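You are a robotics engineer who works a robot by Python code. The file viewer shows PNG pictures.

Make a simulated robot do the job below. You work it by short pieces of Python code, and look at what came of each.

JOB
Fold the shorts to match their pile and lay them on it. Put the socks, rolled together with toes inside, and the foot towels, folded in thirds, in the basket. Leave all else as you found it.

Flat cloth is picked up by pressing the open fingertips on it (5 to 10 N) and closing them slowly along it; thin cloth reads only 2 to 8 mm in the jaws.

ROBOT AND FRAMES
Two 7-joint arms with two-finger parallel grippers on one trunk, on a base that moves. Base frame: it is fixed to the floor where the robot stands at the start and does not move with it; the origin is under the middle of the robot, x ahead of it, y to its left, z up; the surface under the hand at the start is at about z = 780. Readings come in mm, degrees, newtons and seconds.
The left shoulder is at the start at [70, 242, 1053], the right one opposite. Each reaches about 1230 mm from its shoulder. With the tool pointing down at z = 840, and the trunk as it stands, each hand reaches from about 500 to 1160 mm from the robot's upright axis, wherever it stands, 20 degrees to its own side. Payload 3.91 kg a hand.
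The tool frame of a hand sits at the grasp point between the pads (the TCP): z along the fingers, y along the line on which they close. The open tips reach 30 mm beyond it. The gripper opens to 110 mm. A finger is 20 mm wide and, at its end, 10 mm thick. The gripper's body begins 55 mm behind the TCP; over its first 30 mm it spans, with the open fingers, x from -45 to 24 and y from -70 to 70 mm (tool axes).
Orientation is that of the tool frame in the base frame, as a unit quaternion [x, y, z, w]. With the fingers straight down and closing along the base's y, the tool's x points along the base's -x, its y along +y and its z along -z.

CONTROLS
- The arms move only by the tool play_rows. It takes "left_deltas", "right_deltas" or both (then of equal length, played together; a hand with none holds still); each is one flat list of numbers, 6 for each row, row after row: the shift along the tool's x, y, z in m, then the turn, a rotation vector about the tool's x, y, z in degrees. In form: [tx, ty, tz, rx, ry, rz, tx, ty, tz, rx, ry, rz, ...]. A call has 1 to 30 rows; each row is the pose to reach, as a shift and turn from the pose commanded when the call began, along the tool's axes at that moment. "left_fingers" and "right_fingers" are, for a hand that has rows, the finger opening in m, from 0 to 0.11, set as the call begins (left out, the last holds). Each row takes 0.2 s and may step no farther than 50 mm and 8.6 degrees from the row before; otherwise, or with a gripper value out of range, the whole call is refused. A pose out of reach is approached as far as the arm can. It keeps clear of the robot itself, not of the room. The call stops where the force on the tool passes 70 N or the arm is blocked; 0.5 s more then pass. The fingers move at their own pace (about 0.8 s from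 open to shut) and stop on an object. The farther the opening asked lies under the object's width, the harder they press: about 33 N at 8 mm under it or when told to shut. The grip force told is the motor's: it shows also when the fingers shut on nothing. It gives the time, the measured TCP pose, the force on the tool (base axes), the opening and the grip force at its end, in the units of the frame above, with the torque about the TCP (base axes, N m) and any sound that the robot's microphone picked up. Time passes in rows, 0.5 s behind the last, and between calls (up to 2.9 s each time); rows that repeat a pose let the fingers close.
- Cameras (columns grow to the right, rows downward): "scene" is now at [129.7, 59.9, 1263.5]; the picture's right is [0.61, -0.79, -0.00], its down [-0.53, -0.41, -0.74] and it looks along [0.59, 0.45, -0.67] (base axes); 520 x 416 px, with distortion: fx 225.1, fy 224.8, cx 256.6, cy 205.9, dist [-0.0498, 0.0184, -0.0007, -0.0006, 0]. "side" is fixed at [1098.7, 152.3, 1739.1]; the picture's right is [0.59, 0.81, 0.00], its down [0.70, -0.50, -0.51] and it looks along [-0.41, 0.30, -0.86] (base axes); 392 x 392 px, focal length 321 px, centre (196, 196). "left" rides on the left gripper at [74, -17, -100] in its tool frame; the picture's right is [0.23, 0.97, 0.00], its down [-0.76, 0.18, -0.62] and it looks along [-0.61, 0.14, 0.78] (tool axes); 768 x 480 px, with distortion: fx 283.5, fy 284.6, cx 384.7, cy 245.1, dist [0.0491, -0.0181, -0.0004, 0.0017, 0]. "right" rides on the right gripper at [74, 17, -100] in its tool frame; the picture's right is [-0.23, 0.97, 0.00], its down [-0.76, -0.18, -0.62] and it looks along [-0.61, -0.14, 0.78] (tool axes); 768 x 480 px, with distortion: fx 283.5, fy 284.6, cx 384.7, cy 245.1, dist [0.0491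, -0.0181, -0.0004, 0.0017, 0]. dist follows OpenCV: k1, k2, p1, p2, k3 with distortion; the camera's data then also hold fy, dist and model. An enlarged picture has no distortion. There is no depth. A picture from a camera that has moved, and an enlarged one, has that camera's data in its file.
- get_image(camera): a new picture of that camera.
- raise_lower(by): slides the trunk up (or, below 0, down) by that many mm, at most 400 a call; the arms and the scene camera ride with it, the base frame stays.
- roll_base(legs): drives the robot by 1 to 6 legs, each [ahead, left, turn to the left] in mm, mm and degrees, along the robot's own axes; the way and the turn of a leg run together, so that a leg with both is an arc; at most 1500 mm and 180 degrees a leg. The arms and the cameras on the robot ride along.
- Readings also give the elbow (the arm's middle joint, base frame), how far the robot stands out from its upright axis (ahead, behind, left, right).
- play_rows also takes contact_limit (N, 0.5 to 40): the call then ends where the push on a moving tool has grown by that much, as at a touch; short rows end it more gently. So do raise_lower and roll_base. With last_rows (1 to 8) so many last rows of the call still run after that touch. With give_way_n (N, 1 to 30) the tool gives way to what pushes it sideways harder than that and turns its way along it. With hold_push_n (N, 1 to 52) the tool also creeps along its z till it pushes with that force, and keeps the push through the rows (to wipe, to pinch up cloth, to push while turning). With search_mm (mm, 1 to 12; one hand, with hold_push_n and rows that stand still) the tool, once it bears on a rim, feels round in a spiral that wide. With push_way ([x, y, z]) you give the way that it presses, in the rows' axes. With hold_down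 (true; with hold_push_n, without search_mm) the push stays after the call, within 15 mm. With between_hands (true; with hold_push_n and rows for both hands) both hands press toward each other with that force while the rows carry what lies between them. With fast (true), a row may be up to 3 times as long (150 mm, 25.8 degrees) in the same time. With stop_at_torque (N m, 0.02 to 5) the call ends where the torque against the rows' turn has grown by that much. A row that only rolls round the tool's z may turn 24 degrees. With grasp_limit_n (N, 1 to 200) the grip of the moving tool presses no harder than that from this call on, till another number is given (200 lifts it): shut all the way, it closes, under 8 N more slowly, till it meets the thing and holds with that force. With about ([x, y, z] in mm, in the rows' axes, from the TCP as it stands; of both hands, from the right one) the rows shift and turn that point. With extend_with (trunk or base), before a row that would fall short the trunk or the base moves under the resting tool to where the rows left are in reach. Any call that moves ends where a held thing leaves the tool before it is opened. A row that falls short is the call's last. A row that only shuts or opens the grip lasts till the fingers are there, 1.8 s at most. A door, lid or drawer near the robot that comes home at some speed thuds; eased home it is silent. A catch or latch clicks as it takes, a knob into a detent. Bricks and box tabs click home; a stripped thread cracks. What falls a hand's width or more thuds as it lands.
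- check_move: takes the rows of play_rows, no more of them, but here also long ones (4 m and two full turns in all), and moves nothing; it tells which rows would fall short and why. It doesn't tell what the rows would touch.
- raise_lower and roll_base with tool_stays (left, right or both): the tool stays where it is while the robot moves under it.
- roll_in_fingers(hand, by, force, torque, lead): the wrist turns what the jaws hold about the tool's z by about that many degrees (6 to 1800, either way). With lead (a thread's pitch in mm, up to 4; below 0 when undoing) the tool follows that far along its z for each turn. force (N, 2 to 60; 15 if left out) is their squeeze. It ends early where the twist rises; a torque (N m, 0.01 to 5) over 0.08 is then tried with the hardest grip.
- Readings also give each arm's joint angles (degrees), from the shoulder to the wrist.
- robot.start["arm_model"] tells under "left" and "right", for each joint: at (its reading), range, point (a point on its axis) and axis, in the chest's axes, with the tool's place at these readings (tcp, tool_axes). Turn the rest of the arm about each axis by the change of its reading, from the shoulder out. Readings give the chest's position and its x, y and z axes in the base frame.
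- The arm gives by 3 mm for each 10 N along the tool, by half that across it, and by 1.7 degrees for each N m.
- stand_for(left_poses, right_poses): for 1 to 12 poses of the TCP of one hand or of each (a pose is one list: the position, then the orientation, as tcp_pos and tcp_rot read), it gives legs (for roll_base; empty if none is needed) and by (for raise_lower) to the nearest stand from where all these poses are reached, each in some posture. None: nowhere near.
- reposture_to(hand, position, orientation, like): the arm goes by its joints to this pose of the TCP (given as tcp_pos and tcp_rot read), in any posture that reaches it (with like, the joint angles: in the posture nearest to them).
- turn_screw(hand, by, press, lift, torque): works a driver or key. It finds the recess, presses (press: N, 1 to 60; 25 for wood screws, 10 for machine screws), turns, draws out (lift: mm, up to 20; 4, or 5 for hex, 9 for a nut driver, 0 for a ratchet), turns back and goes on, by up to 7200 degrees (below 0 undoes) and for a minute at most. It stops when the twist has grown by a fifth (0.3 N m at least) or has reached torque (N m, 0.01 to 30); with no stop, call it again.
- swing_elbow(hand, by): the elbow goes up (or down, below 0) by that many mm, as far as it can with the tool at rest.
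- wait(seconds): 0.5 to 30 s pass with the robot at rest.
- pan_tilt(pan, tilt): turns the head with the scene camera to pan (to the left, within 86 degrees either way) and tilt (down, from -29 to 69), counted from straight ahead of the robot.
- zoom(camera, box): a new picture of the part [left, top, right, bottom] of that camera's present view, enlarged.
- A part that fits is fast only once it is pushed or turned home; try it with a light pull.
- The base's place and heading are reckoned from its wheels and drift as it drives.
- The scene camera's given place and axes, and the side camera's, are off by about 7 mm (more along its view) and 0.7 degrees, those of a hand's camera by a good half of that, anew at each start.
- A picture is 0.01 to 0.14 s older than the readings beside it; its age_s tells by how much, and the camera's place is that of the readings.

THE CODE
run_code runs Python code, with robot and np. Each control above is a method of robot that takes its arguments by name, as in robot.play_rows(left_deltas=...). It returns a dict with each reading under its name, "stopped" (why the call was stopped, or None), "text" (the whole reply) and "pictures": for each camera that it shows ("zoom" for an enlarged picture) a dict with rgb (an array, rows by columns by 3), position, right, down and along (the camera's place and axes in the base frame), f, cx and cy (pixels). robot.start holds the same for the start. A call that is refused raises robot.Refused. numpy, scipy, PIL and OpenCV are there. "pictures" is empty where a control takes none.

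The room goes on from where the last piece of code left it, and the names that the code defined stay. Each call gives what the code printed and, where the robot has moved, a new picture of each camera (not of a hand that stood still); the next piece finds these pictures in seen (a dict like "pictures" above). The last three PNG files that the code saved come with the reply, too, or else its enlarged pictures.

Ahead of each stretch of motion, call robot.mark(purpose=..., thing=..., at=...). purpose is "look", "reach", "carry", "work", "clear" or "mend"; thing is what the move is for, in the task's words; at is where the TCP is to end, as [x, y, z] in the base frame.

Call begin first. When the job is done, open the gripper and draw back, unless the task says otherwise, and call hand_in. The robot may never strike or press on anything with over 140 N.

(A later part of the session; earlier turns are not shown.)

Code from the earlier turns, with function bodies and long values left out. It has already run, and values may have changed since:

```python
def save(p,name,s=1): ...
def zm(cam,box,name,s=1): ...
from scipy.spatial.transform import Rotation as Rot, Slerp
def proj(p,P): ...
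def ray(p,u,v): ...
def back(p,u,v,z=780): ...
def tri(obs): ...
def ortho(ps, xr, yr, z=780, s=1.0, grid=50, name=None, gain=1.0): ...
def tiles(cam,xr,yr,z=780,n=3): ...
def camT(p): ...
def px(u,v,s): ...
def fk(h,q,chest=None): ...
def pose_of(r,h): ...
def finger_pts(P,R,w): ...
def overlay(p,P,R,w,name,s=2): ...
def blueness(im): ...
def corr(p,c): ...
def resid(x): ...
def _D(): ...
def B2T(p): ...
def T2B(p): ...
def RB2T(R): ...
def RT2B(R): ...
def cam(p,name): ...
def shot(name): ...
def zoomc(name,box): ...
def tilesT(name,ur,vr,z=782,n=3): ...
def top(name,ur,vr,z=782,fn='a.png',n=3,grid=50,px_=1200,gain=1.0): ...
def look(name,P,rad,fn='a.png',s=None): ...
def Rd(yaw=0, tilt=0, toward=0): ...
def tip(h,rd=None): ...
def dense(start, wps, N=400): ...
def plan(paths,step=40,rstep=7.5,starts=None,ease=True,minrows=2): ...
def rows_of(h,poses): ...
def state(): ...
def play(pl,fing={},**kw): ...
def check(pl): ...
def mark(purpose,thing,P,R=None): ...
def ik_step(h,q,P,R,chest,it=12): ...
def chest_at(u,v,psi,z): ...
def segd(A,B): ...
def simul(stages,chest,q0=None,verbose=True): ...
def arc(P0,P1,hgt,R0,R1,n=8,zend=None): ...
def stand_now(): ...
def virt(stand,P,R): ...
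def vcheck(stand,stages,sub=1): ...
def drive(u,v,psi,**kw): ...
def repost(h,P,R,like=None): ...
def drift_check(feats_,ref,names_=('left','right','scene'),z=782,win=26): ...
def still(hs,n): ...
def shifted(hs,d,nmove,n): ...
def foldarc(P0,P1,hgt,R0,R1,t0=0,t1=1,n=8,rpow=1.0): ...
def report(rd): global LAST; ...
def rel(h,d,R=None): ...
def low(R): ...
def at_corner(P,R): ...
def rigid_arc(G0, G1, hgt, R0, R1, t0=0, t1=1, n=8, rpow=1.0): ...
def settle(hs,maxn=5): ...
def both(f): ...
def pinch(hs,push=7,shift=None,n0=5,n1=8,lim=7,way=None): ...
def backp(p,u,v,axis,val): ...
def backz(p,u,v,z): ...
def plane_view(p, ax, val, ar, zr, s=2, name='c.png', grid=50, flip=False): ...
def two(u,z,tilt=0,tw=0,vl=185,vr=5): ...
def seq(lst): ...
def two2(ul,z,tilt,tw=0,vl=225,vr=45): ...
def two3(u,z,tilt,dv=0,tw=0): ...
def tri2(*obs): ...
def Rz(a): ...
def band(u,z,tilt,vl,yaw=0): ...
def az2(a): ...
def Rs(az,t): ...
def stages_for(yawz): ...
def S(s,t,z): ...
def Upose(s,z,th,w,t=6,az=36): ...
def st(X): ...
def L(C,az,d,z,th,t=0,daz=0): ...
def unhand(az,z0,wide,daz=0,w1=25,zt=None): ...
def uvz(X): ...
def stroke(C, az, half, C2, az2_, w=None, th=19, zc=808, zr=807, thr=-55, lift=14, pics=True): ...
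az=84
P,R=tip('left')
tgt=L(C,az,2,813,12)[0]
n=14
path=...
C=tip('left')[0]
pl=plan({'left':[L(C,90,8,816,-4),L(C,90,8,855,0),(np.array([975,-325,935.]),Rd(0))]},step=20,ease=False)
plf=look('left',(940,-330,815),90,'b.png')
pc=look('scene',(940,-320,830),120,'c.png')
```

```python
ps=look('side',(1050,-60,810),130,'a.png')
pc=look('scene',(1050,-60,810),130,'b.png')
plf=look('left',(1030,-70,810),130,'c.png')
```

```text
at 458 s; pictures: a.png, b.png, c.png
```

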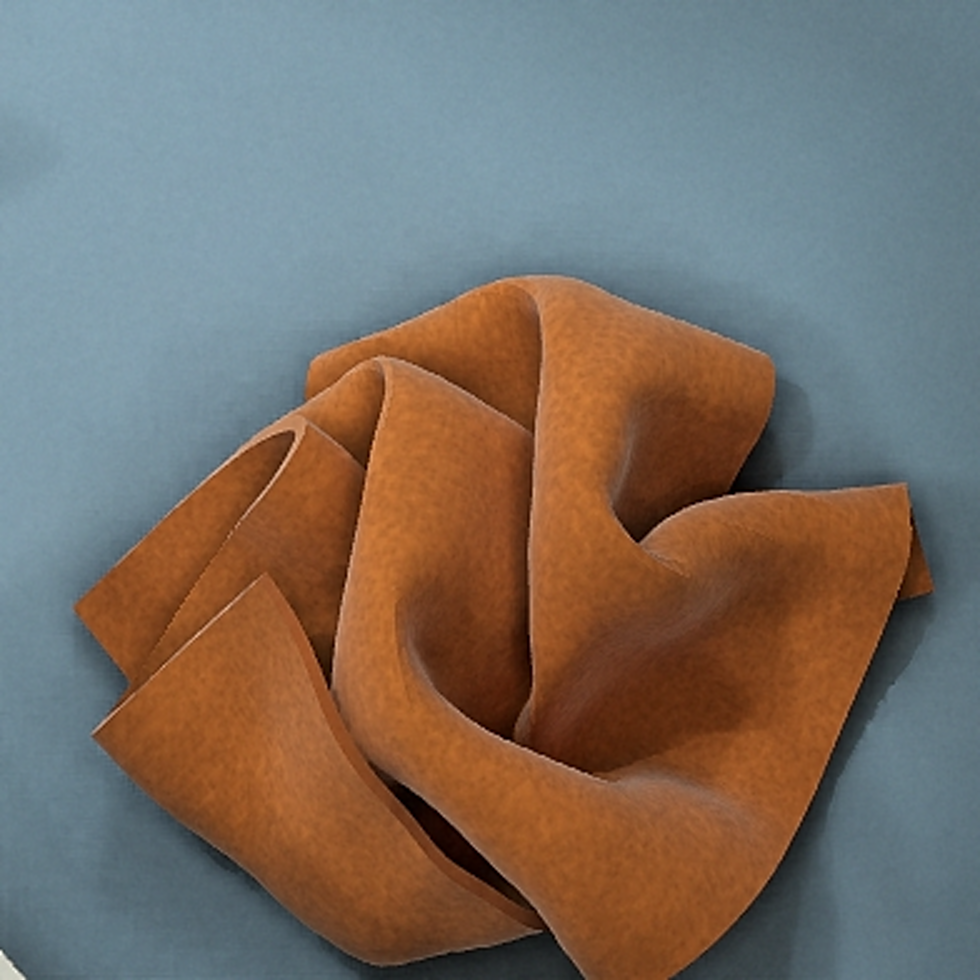

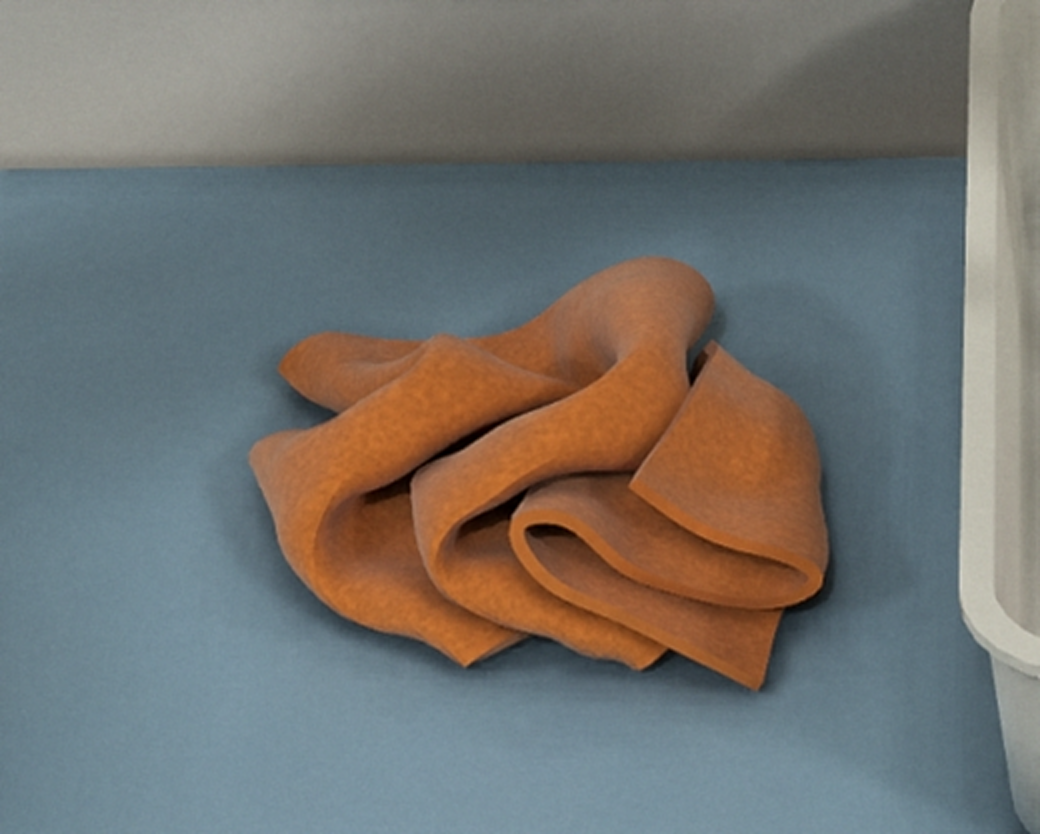

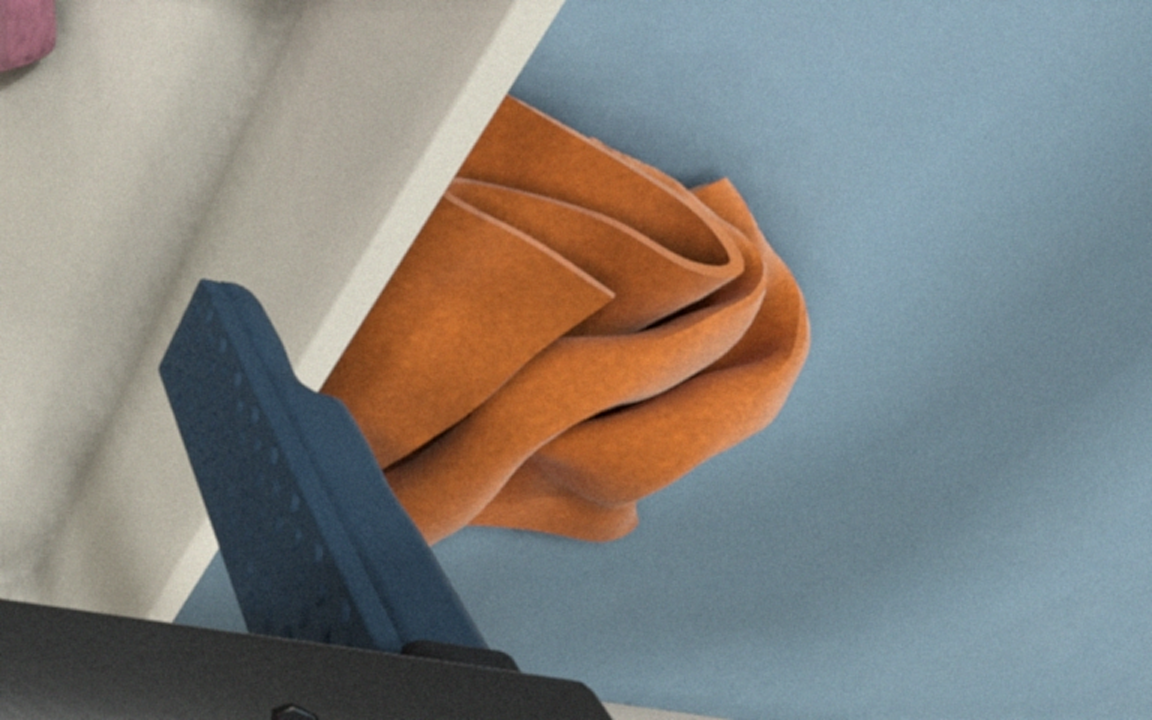

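```python
pts=dict(c1=((ps,266,573),(pc,631,483),(plf,614,293)),c2=((ps,76,607),(pc,758,686)),u1=((ps,300,420),(pc,518,515),(plf,738,268)),u2=((ps,93,734),(pc,822,585)),e1=((ps,540,930),(pc,712,342)),c3=((ps,312,362),(pc,466,664),(plf,726,179)),c4=((ps,932,592),(pc,280,370)))
X={}
for nm,obs in pts.items():
    X[nm],r=tri2(*obs); print(nm,uvz(X[nm]),r)
print('edge',sum(np.linalg.norm(X[a]-X[b]) for a,b in (('c2','u1'),('u1','u2'),('u2','c1'))))
top('side',(860,1160),(460,800),z=800,fn='a.png')
look('side',(1000,620,810),150,'b.png')
```

```text
c1 u 1000 v -97 z 826 [2.9 1.4 3.5]
c2 u 964 v -136 z 776 [0.2 0.2]
u1 u 983 v -65 z 827 [2.1 1.5 2.6]
u2 u 990 v -155 z 793 [0.2 0.2]
e1 u 1109 v -113 z 800 [0.9 0.9]
c3 u 969 v -47 z 782 [3.3 0.8 3.1]
c4 u 1139 v 29 z 768 [9.9 9.9]
edge 252.73959277110254
a.png scale 3.333
at 458 s; pictures: a.png, b.png
```

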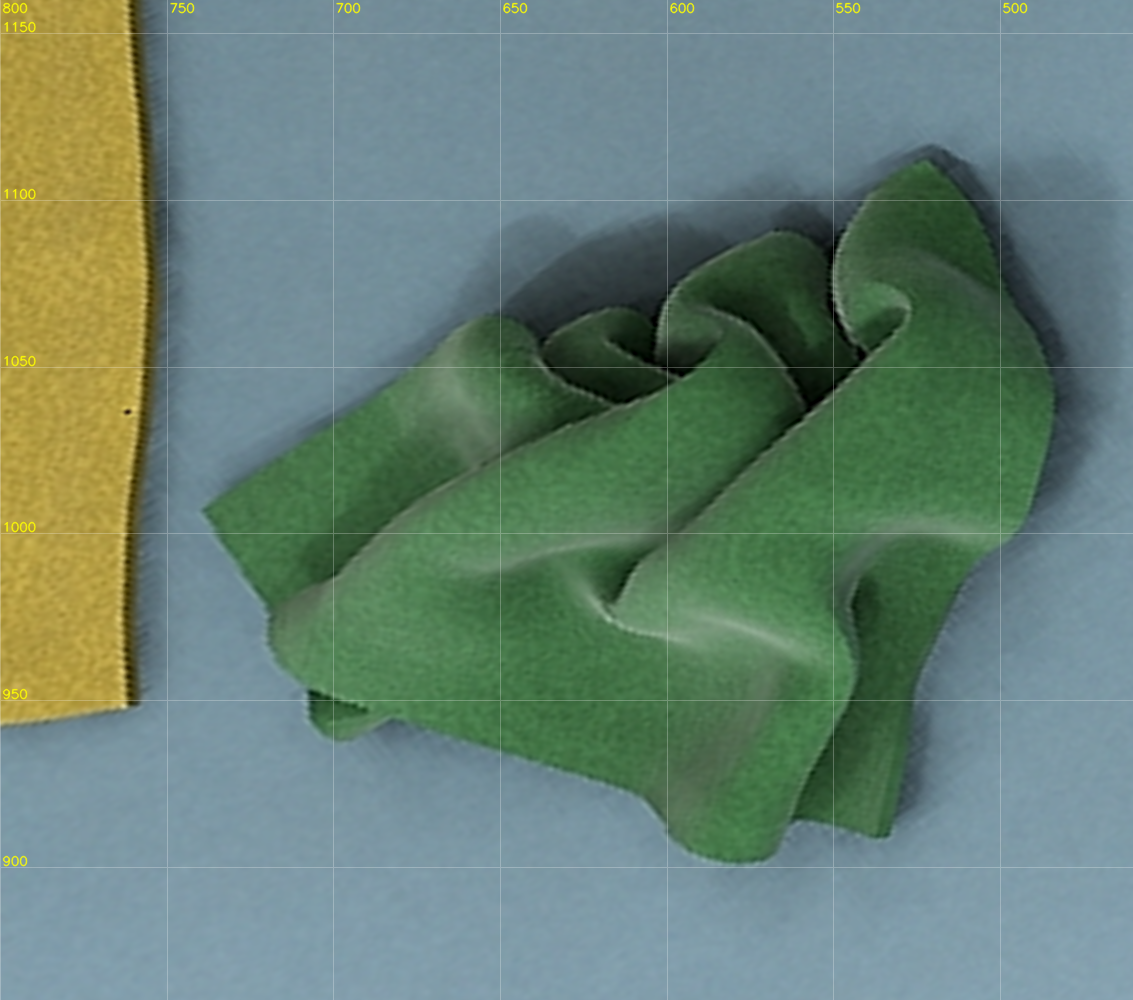

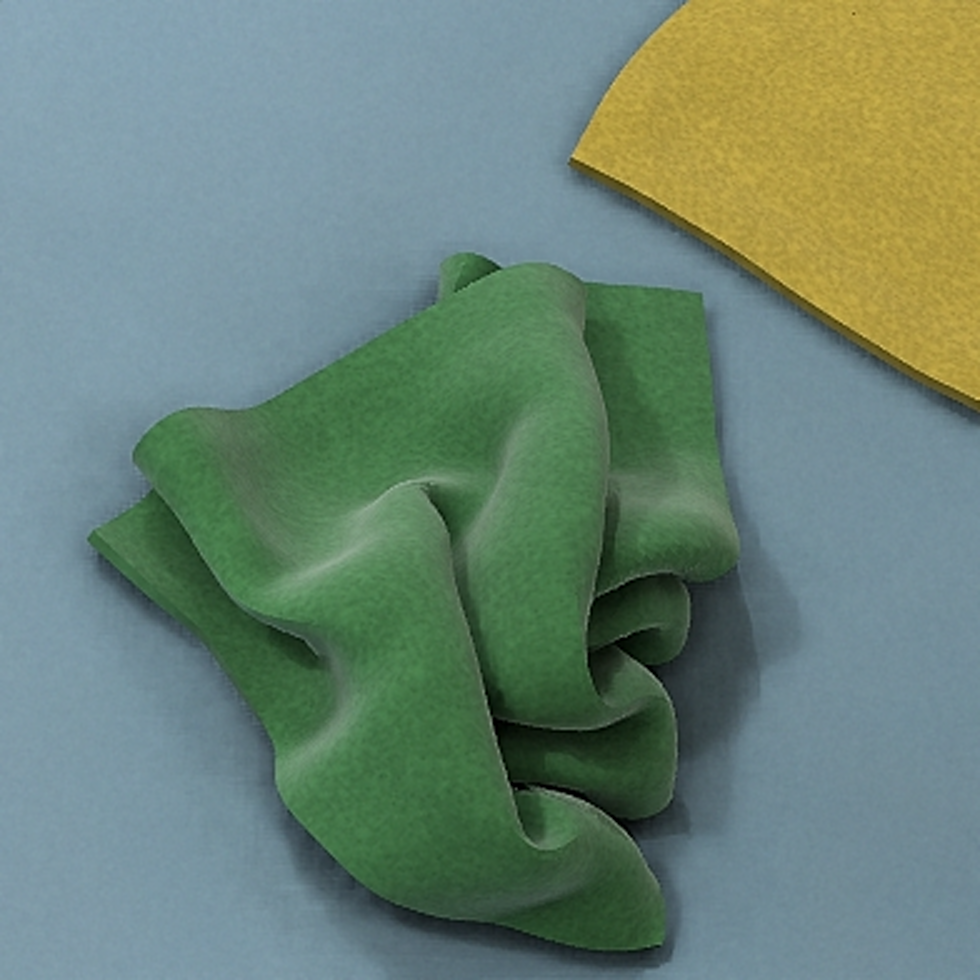

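```python
mark('reach','foot towels',np.array([990,-60,935.]),Rd(0))
rd=drive(105,60,0); state()
ps=look('side',(1050,-60,810),130,'a.png')
pc=look('scene',(1050,-60,810),130,'b.png')
plf=look('left',(1020,-80,810),100,'c.png')
```

```text
stand [ 107.4   58.4   -0.2 1203.5]
left tip [996.7 -64.9 935.7] z [0.0, -0.0, -1.0] y [0.01, 1.0, -0.0] w 94.0 gf 0.0 F [ 0.1  0.4 -0.6] q [89, 10, -93, 72, 90, -86, 62] elb [717, 362, 1195]
right tip [ 724.5 -352.3  909.6] z [0.0, 0.0, -1.0] y [0.36, 0.93, 0.0] w 48.1 gf 0.1 F [-0.2 -0.3  0. ] q [77, 74, -83, 122, 83, -87, 69] elb [352, -694, 1167]
at 460 s; pictures: scene, right, left, side, a.png, b.png, c.png
```

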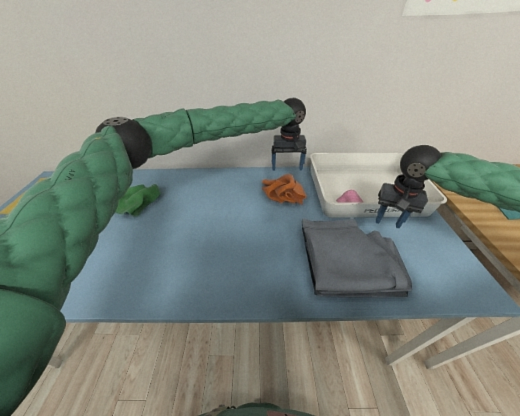

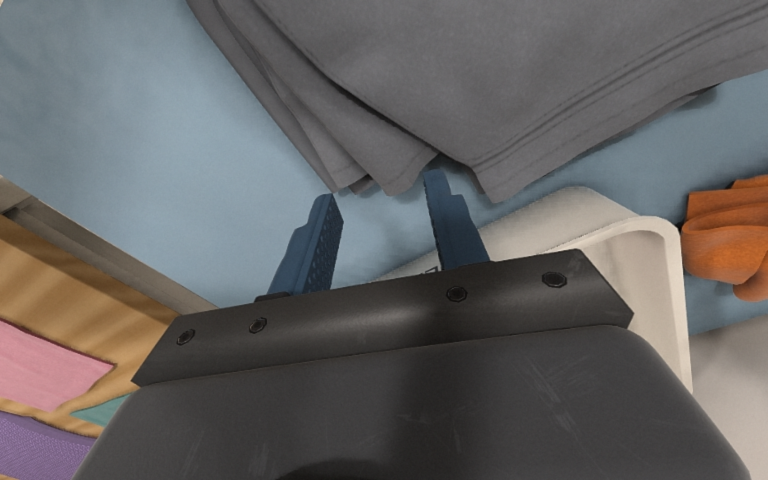

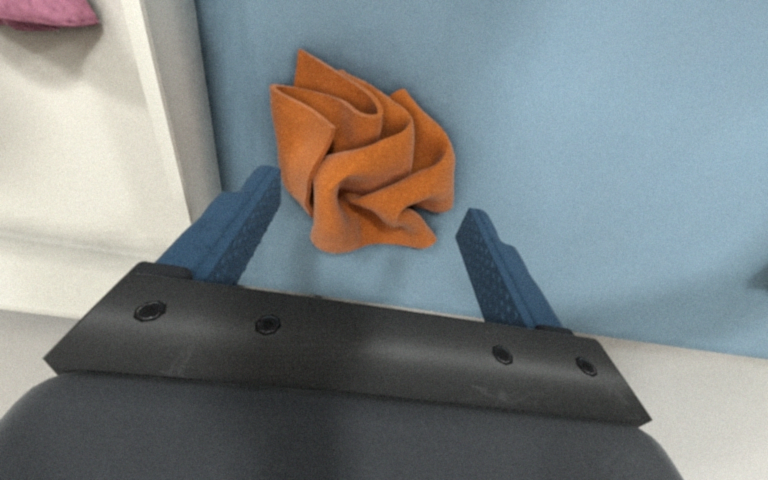

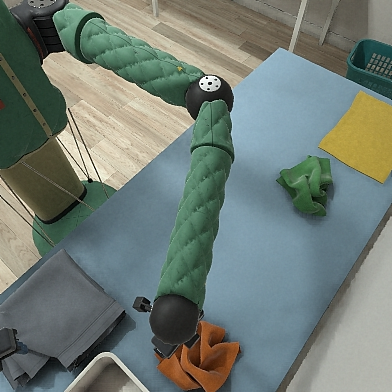

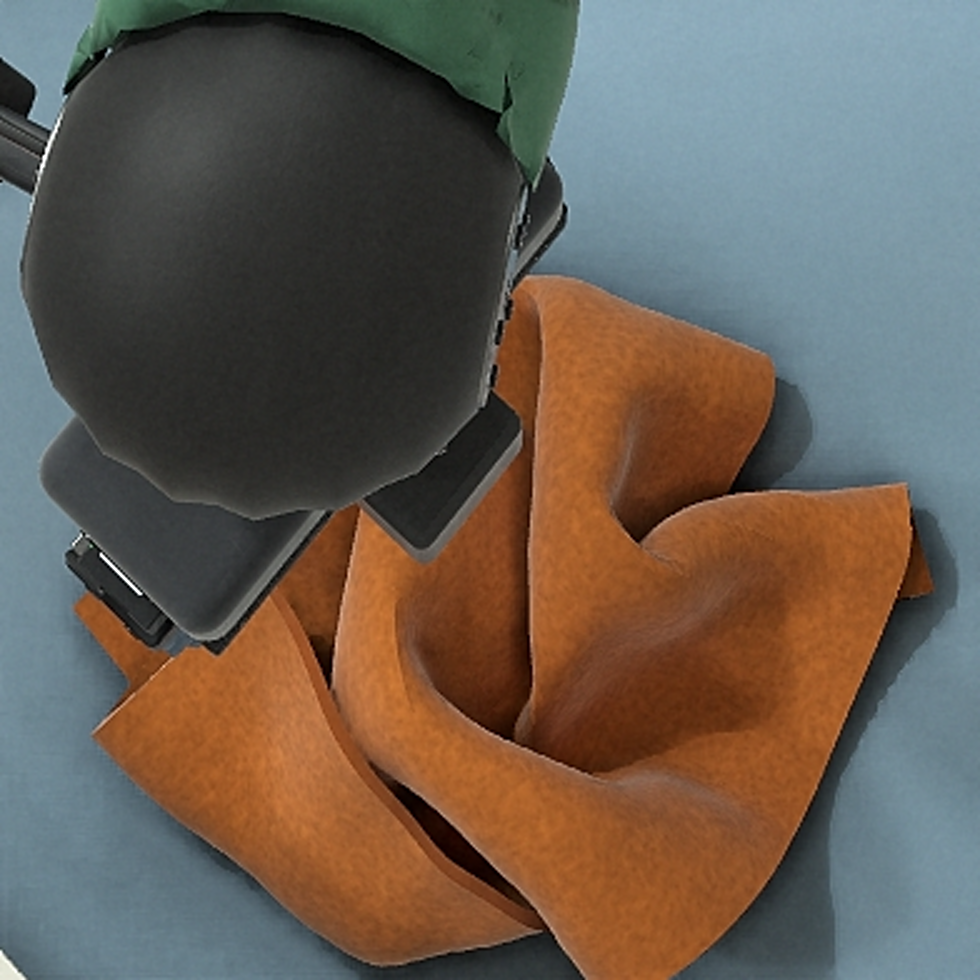

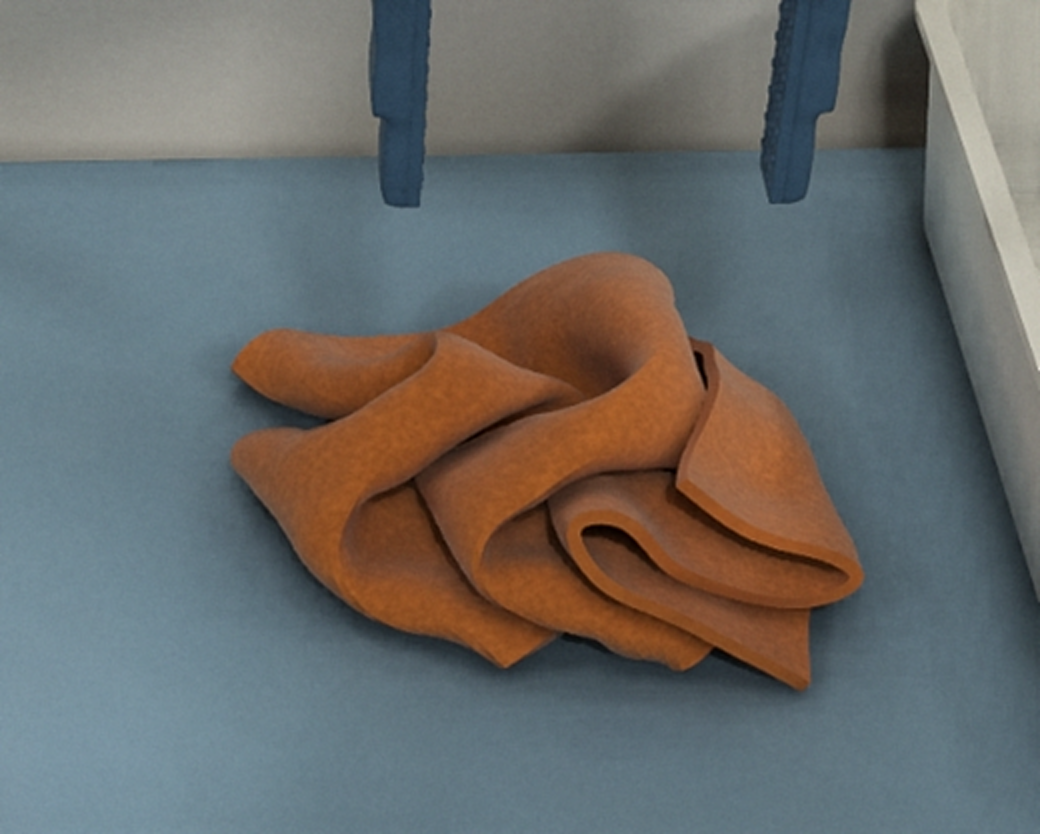

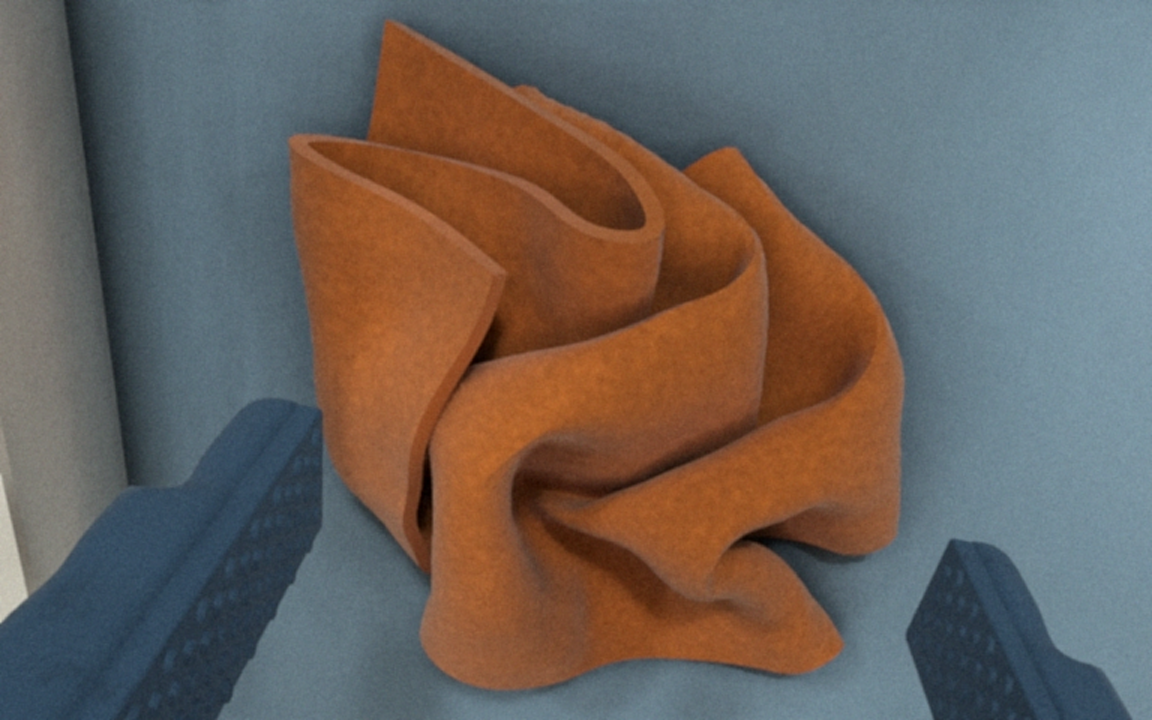

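```python
pts=dict(c1=((plf,506,273),(pc,678,478)),c2=((plf,388,20),(pc,806,684)),u2=((plf,292,138),(pc,862,570)),e=((plf,412,450),(pc,712,398)),low=((plf,530,185),(pc,668,572)),u1=((plf,655,225),(pc,572,522)))
for nm,obs in pts.items():
    X[nm],r=tri2(*obs); print(nm,uvz(X[nm]),r)
top('left',(940,1160),(-200,60),z=822,fn='a.png',grid=20,px_=1100)
```

```text
c1 u 995 v -100 z 832 [0.5 0.5]
c2 u 958 v -139 z 782 [0. 0.]
u2 u 984 v -156 z 804 [0.6 0.6]
e u 1054 v -120 z 817 [0.5 0.5]
low u 981 v -98 z 807 [0.1 0.1]
u1 u 978 v -67 z 829 [0.1 0.1]
a.png scale 4.231
at 460 s; pictures: a.png
```

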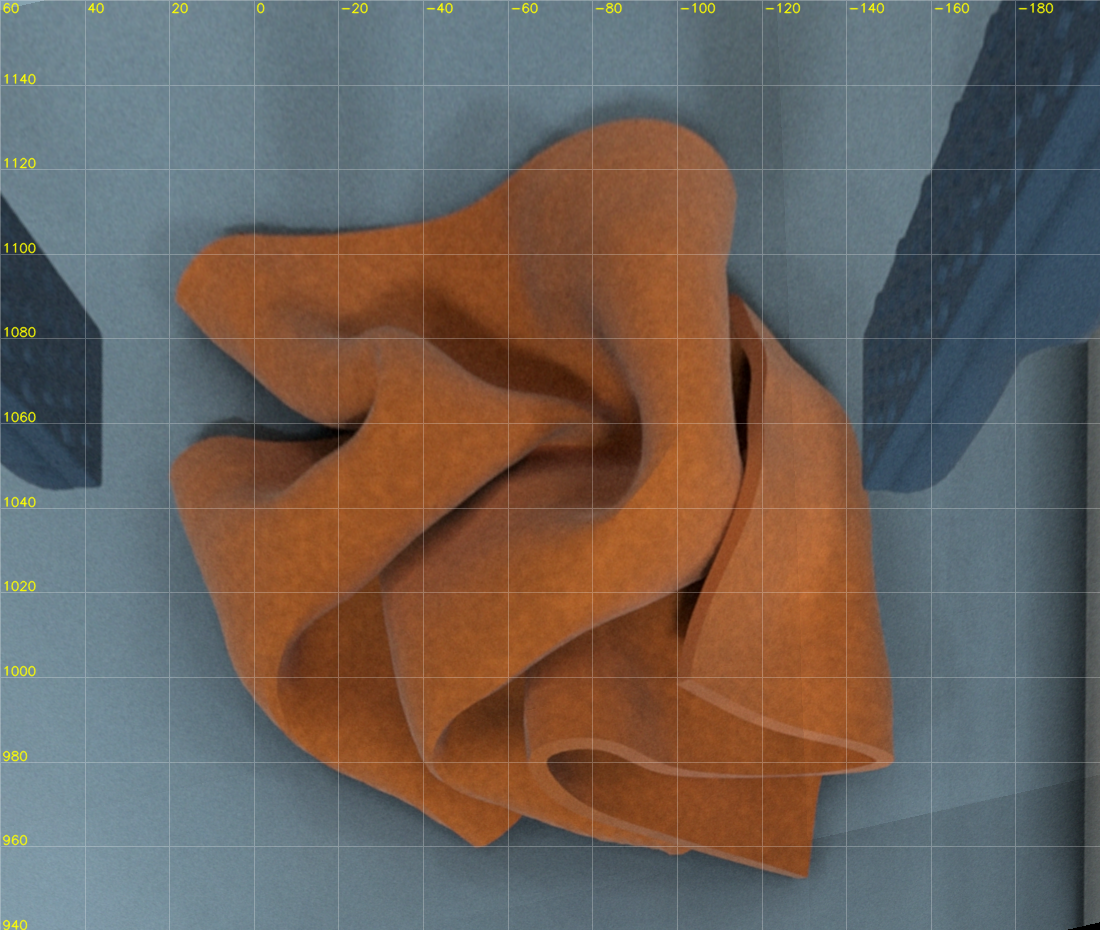

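```python
def Rx(a): return Rot.from_euler('x',a,degrees=True).as_matrix()
def Ry(a): return Rot.from_euler('y',a,degrees=True).as_matrix()
def RH(tilt,lean=0,yaw=0): # tilt>0: fingers point away (+u); lean>0: fingers point to the left (+v)
    return Rz(yaw)@Ry(-tilt)@Rx(lean)@Rd(0)
Rg=RH(28,-24,8); print(Rg[:,2].round(2))
Pg=np.array([1005,-115,818.])
pl=plan({'left':[(Pg-48*Rg[:,2],Rg),(Pg,Rg)]},step=20); print(len(pl['left'])); check(pl)
mark('reach','foot towels',Pg,Rg)
rd=play(pl,{'left':34}); state()
look('left',Pg,60,'a.png')
rd=play(still(['left'],4),{'left':0},grasp_limit_n=200); state()
look('left',Pg,60,'b.png')
look('scene',Pg,110,'c.png')
```

```text
[ 0.5 -0.3 -0.8]
9
check: every row is in reach
left tip [1004.  -116.5  817.4] z [0.48, -0.34, -0.81] y [0.06, 0.93, -0.36] w 33.6 gf 0.0 F [ 0.6  0.4 -0.8] q [79, 16, -96, 86, 53, -52, 84] elb [698, 416, 1097]
right tip [ 723.9 -353.7  909.5] z [-0.0, 0.0, -1.0] y [0.36, 0.93, -0.0] w 48.1 gf 0.0 F [-0.  -0.2  0. ] q [77, 74, -83, 122, 83, -87, 69] elb [352, -695, 1167]
left tip [1004.1 -115.3  818. ] z [0.48, -0.34, -0.81] y [0.06, 0.93, -0.36] w 2.9 gf 33.2 F [ 0.7  0.4 -0.9] q [79, 16, -96, 86, 54, -52, 84] elb [698, 417, 1097]
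right tip [ 723.8 -354.1  909.4] z [-0.0, 0.0, -1.0] y [0.36, 0.93, -0.0] w 48.1 gf 0.1 F [-0.1 -0.3 -0.1] q [77, 74, -83, 122, 83, -87, 69] elb [351, -695, 1167]
at 465 s; pictures: scene, left, side, a.png, b.png, c.png
```

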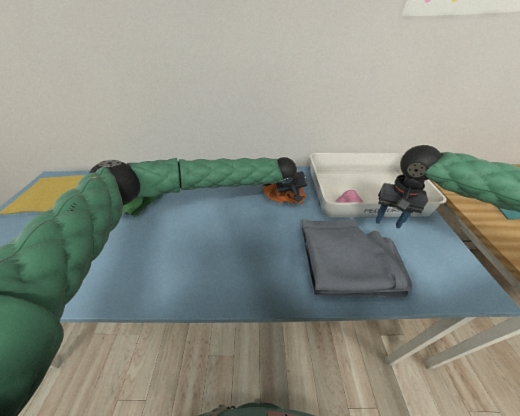

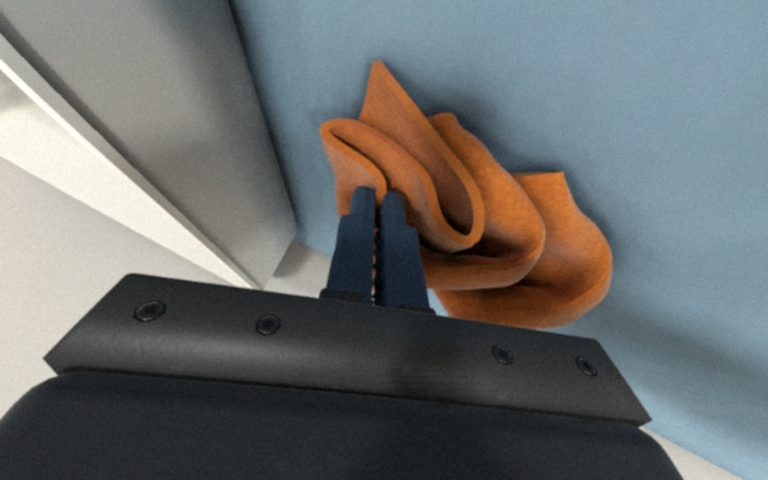

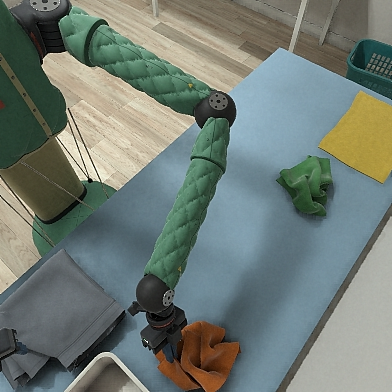

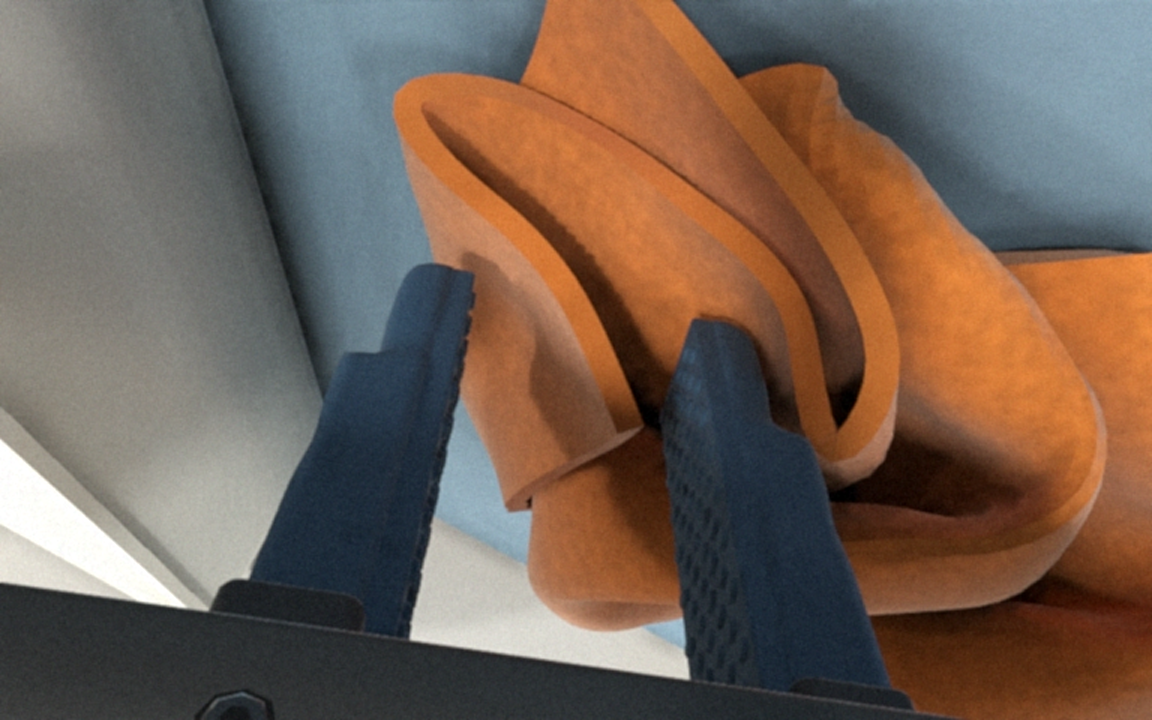

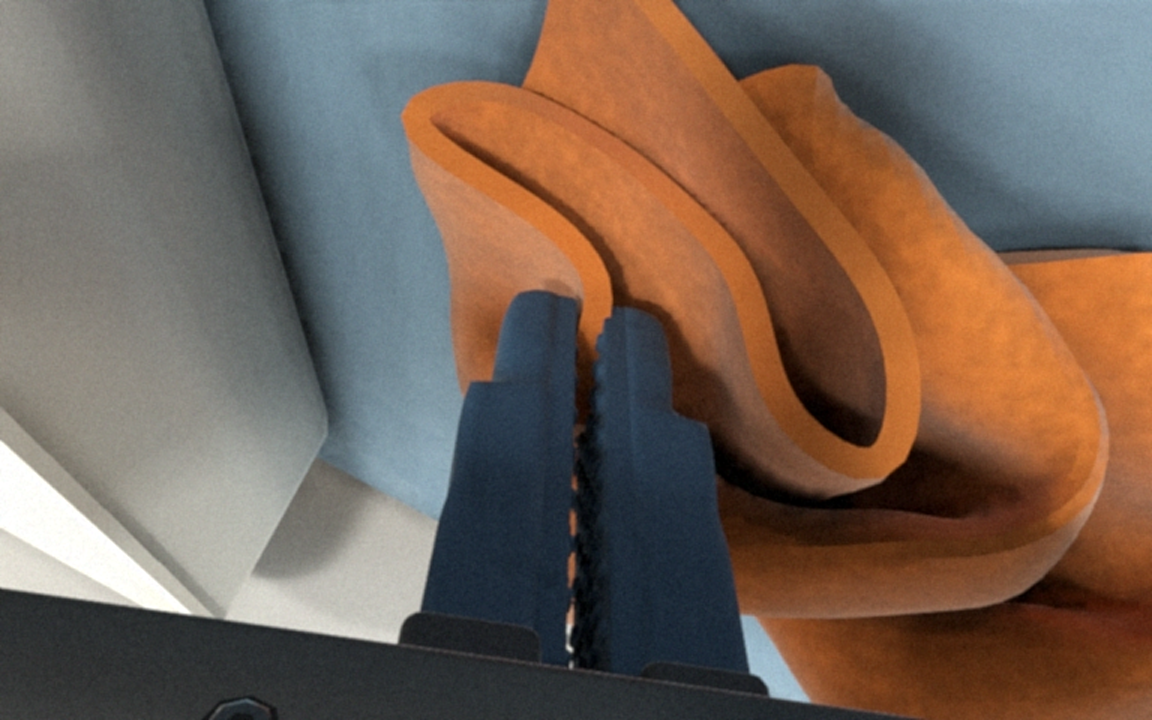

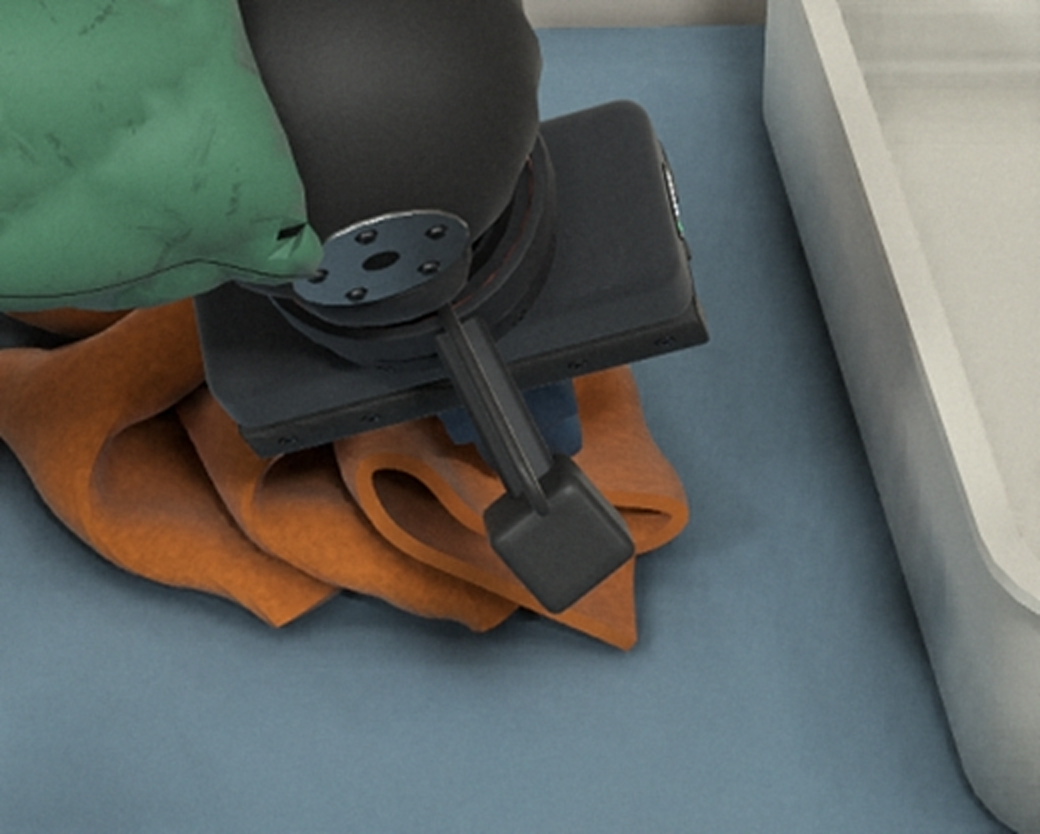

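```python
path=[(np.array([990,-92,868.]),RH(24,-28,6)),(np.array([925,20,885.]),RH(18,-35,0)),(np.array([865,200,850.]),RH(15,-42,-5))]
pr=[(np.array([740,-330,915.]),Rd(-18)),(np.array([790,-230,930.]),Rd(-12)),(np.array([830,-130,925.]),RH(12,0,-5))]
pl=plan({'left':path,'right':pr},step=28); print(len(pl['left'])); check(pl)
mark('work','foot towels',*path[-1])
rd=play(pl,{'right':40}); state()
top('side',(760,1160),(-180,300),z=790,fn='a.png')
pc=look('scene',(960,40,810),220,'b.png')
```

```text
15
check: every row is in reach
left tip [864.1 199.6 849.5] z [0.14, -0.68, -0.72] y [0.24, 0.73, -0.64] w 2.7 gf 33.4 F [-0.9  0.7 -2. ] q [72, 55, -87, 108, 102, -43, 30] elb [503, 724, 1099]
right tip [ 829.5 -129.7  925.2] z [0.21, -0.02, -0.98] y [0.09, 1.0, -0.0] w 40.2 gf 0.1 F [-0.5 -0.3 -0.1] q [80, 49, -84, 118, 71, -88, 73] elb [548, -572, 1139]
a.png scale 2.5
at 469 s; pictures: scene, right, left, side, a.png, b.png
```

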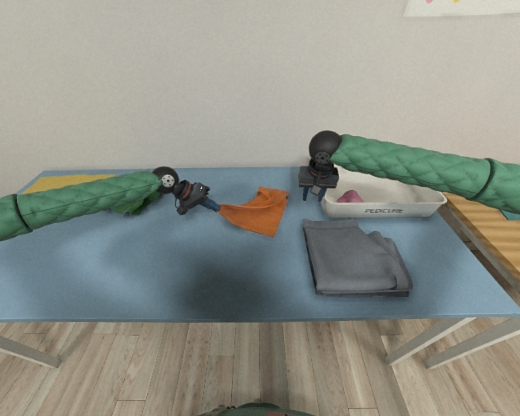

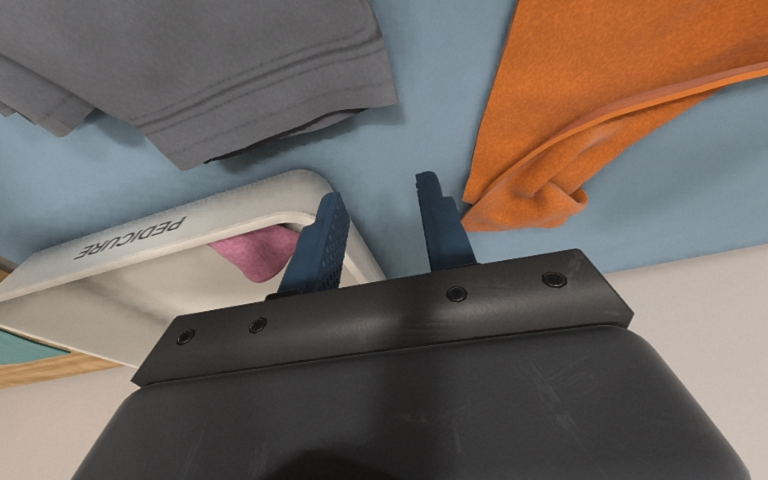

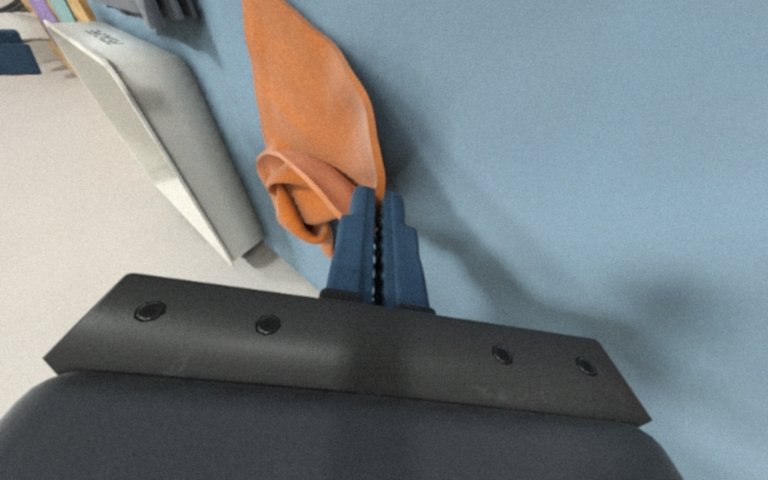

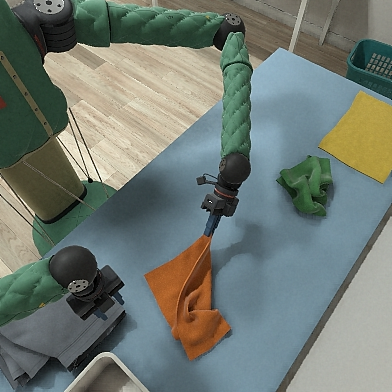

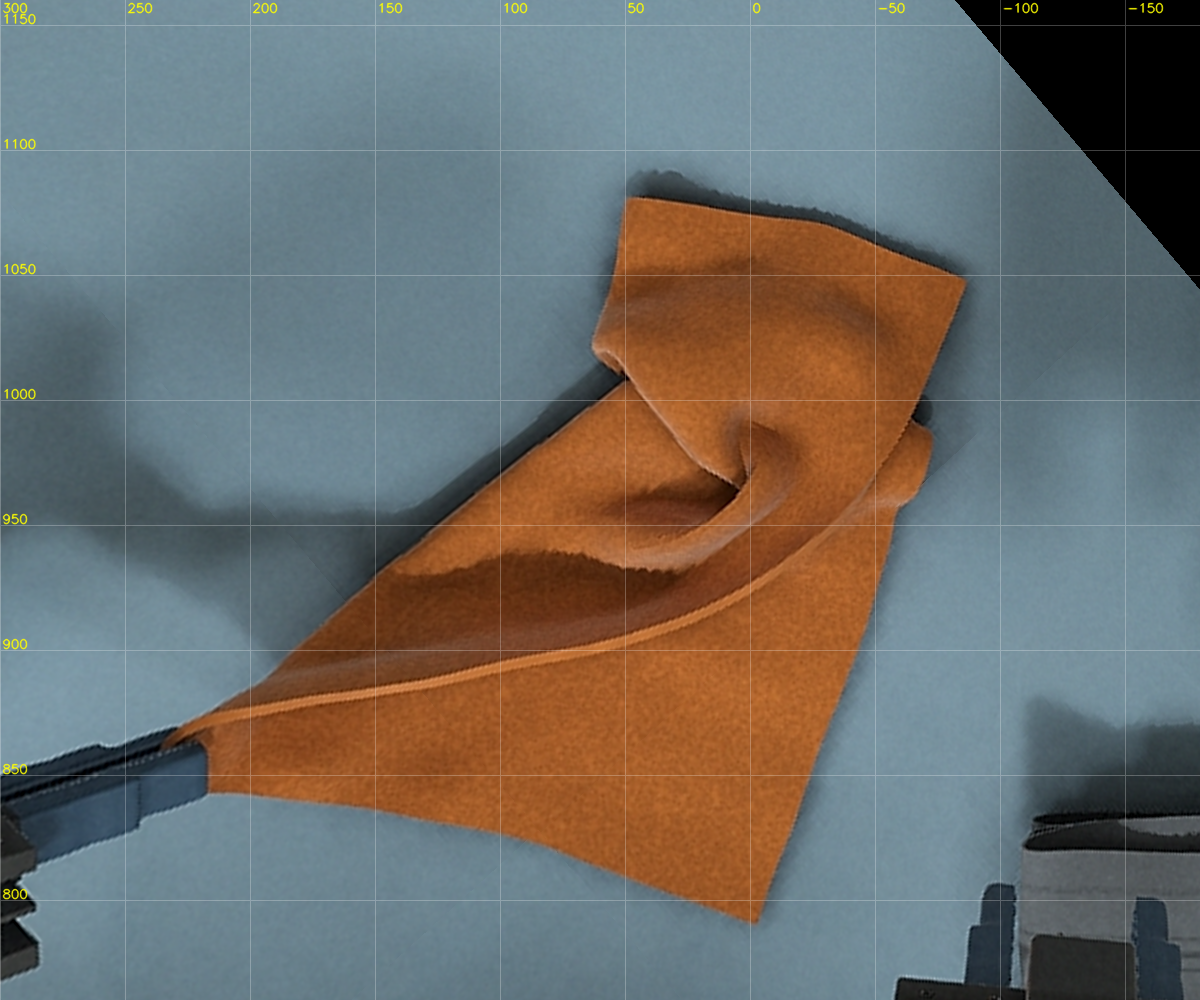

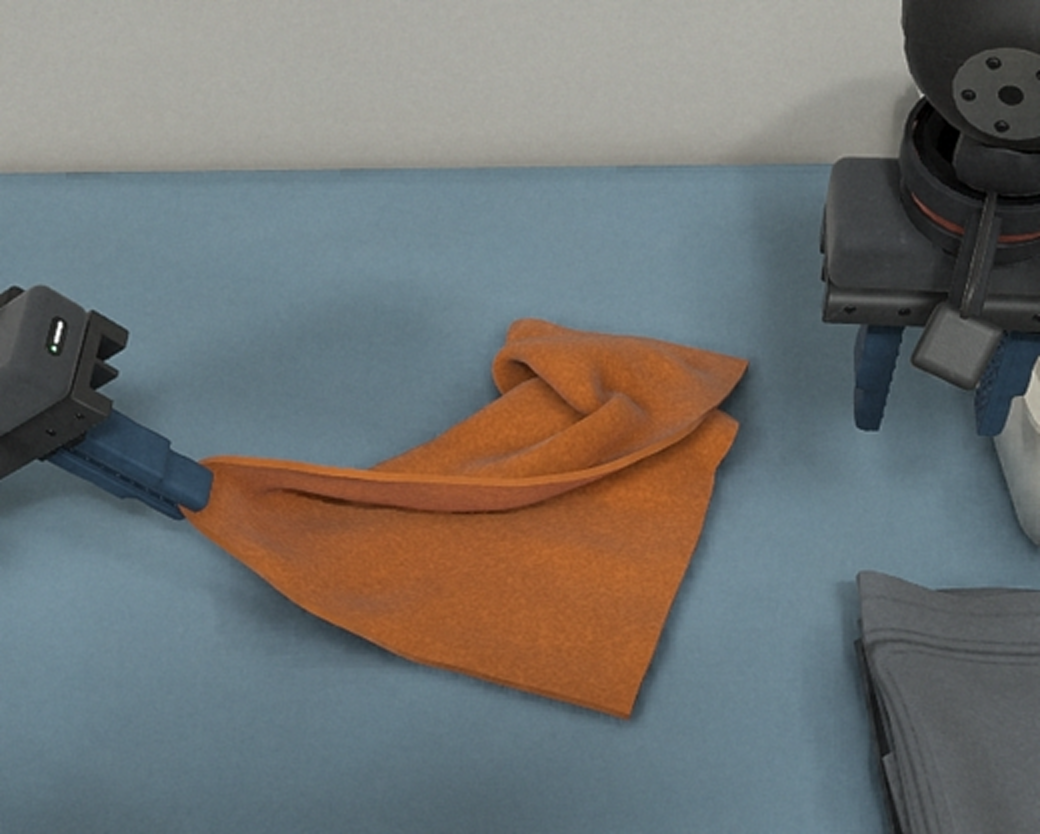

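```python
c2=backz(pc,631,711,785); print(c2); 
pr_=shot('right'); 
top('right',(760,900),(-60,100),z=785,fn='a.png',grid=20,px_=800)
c2=np.array([789,-3,783.]); eS=az2(72); eL=az2(-18)
Rg2=Rd(-18,32,-18); G=c2+25*eS+9*eL; P2=at_corner(G,Rg2)
pl=plan({'right':[(P2+[0,-25,65],Rg2),(P2+[0,0,12],Rg2)]},step=25); check(pl)
mark('reach','foot towels',P2,Rg2)
rd=play(pl,{'right':36}); state()
look('right',G,60,'b.png')
```

```text
[781.6  -6.4 785. ]
a.png scale 5.0
check: every row is in reach
left tip [864.3 199.7 849.5] z [0.14, -0.68, -0.72] y [0.24, 0.73, -0.64] w 2.7 gf 33.3 F [-0.8  0.7 -1.6] q [72, 55, -87, 108, 101, -43, 30] elb [504, 724, 1099]
right tip [813.1  14.9 800.1] z [0.5, -0.16, -0.85] y [0.31, 0.95, 0.0] w 36.1 gf 0.0 F [-0.7 -0.3 -0.2] q [72, 32, -94, 117, 38, -93, 105] elb [625, -445, 1051]
at 471 s; pictures: scene, right, side, a.png, b.png
```

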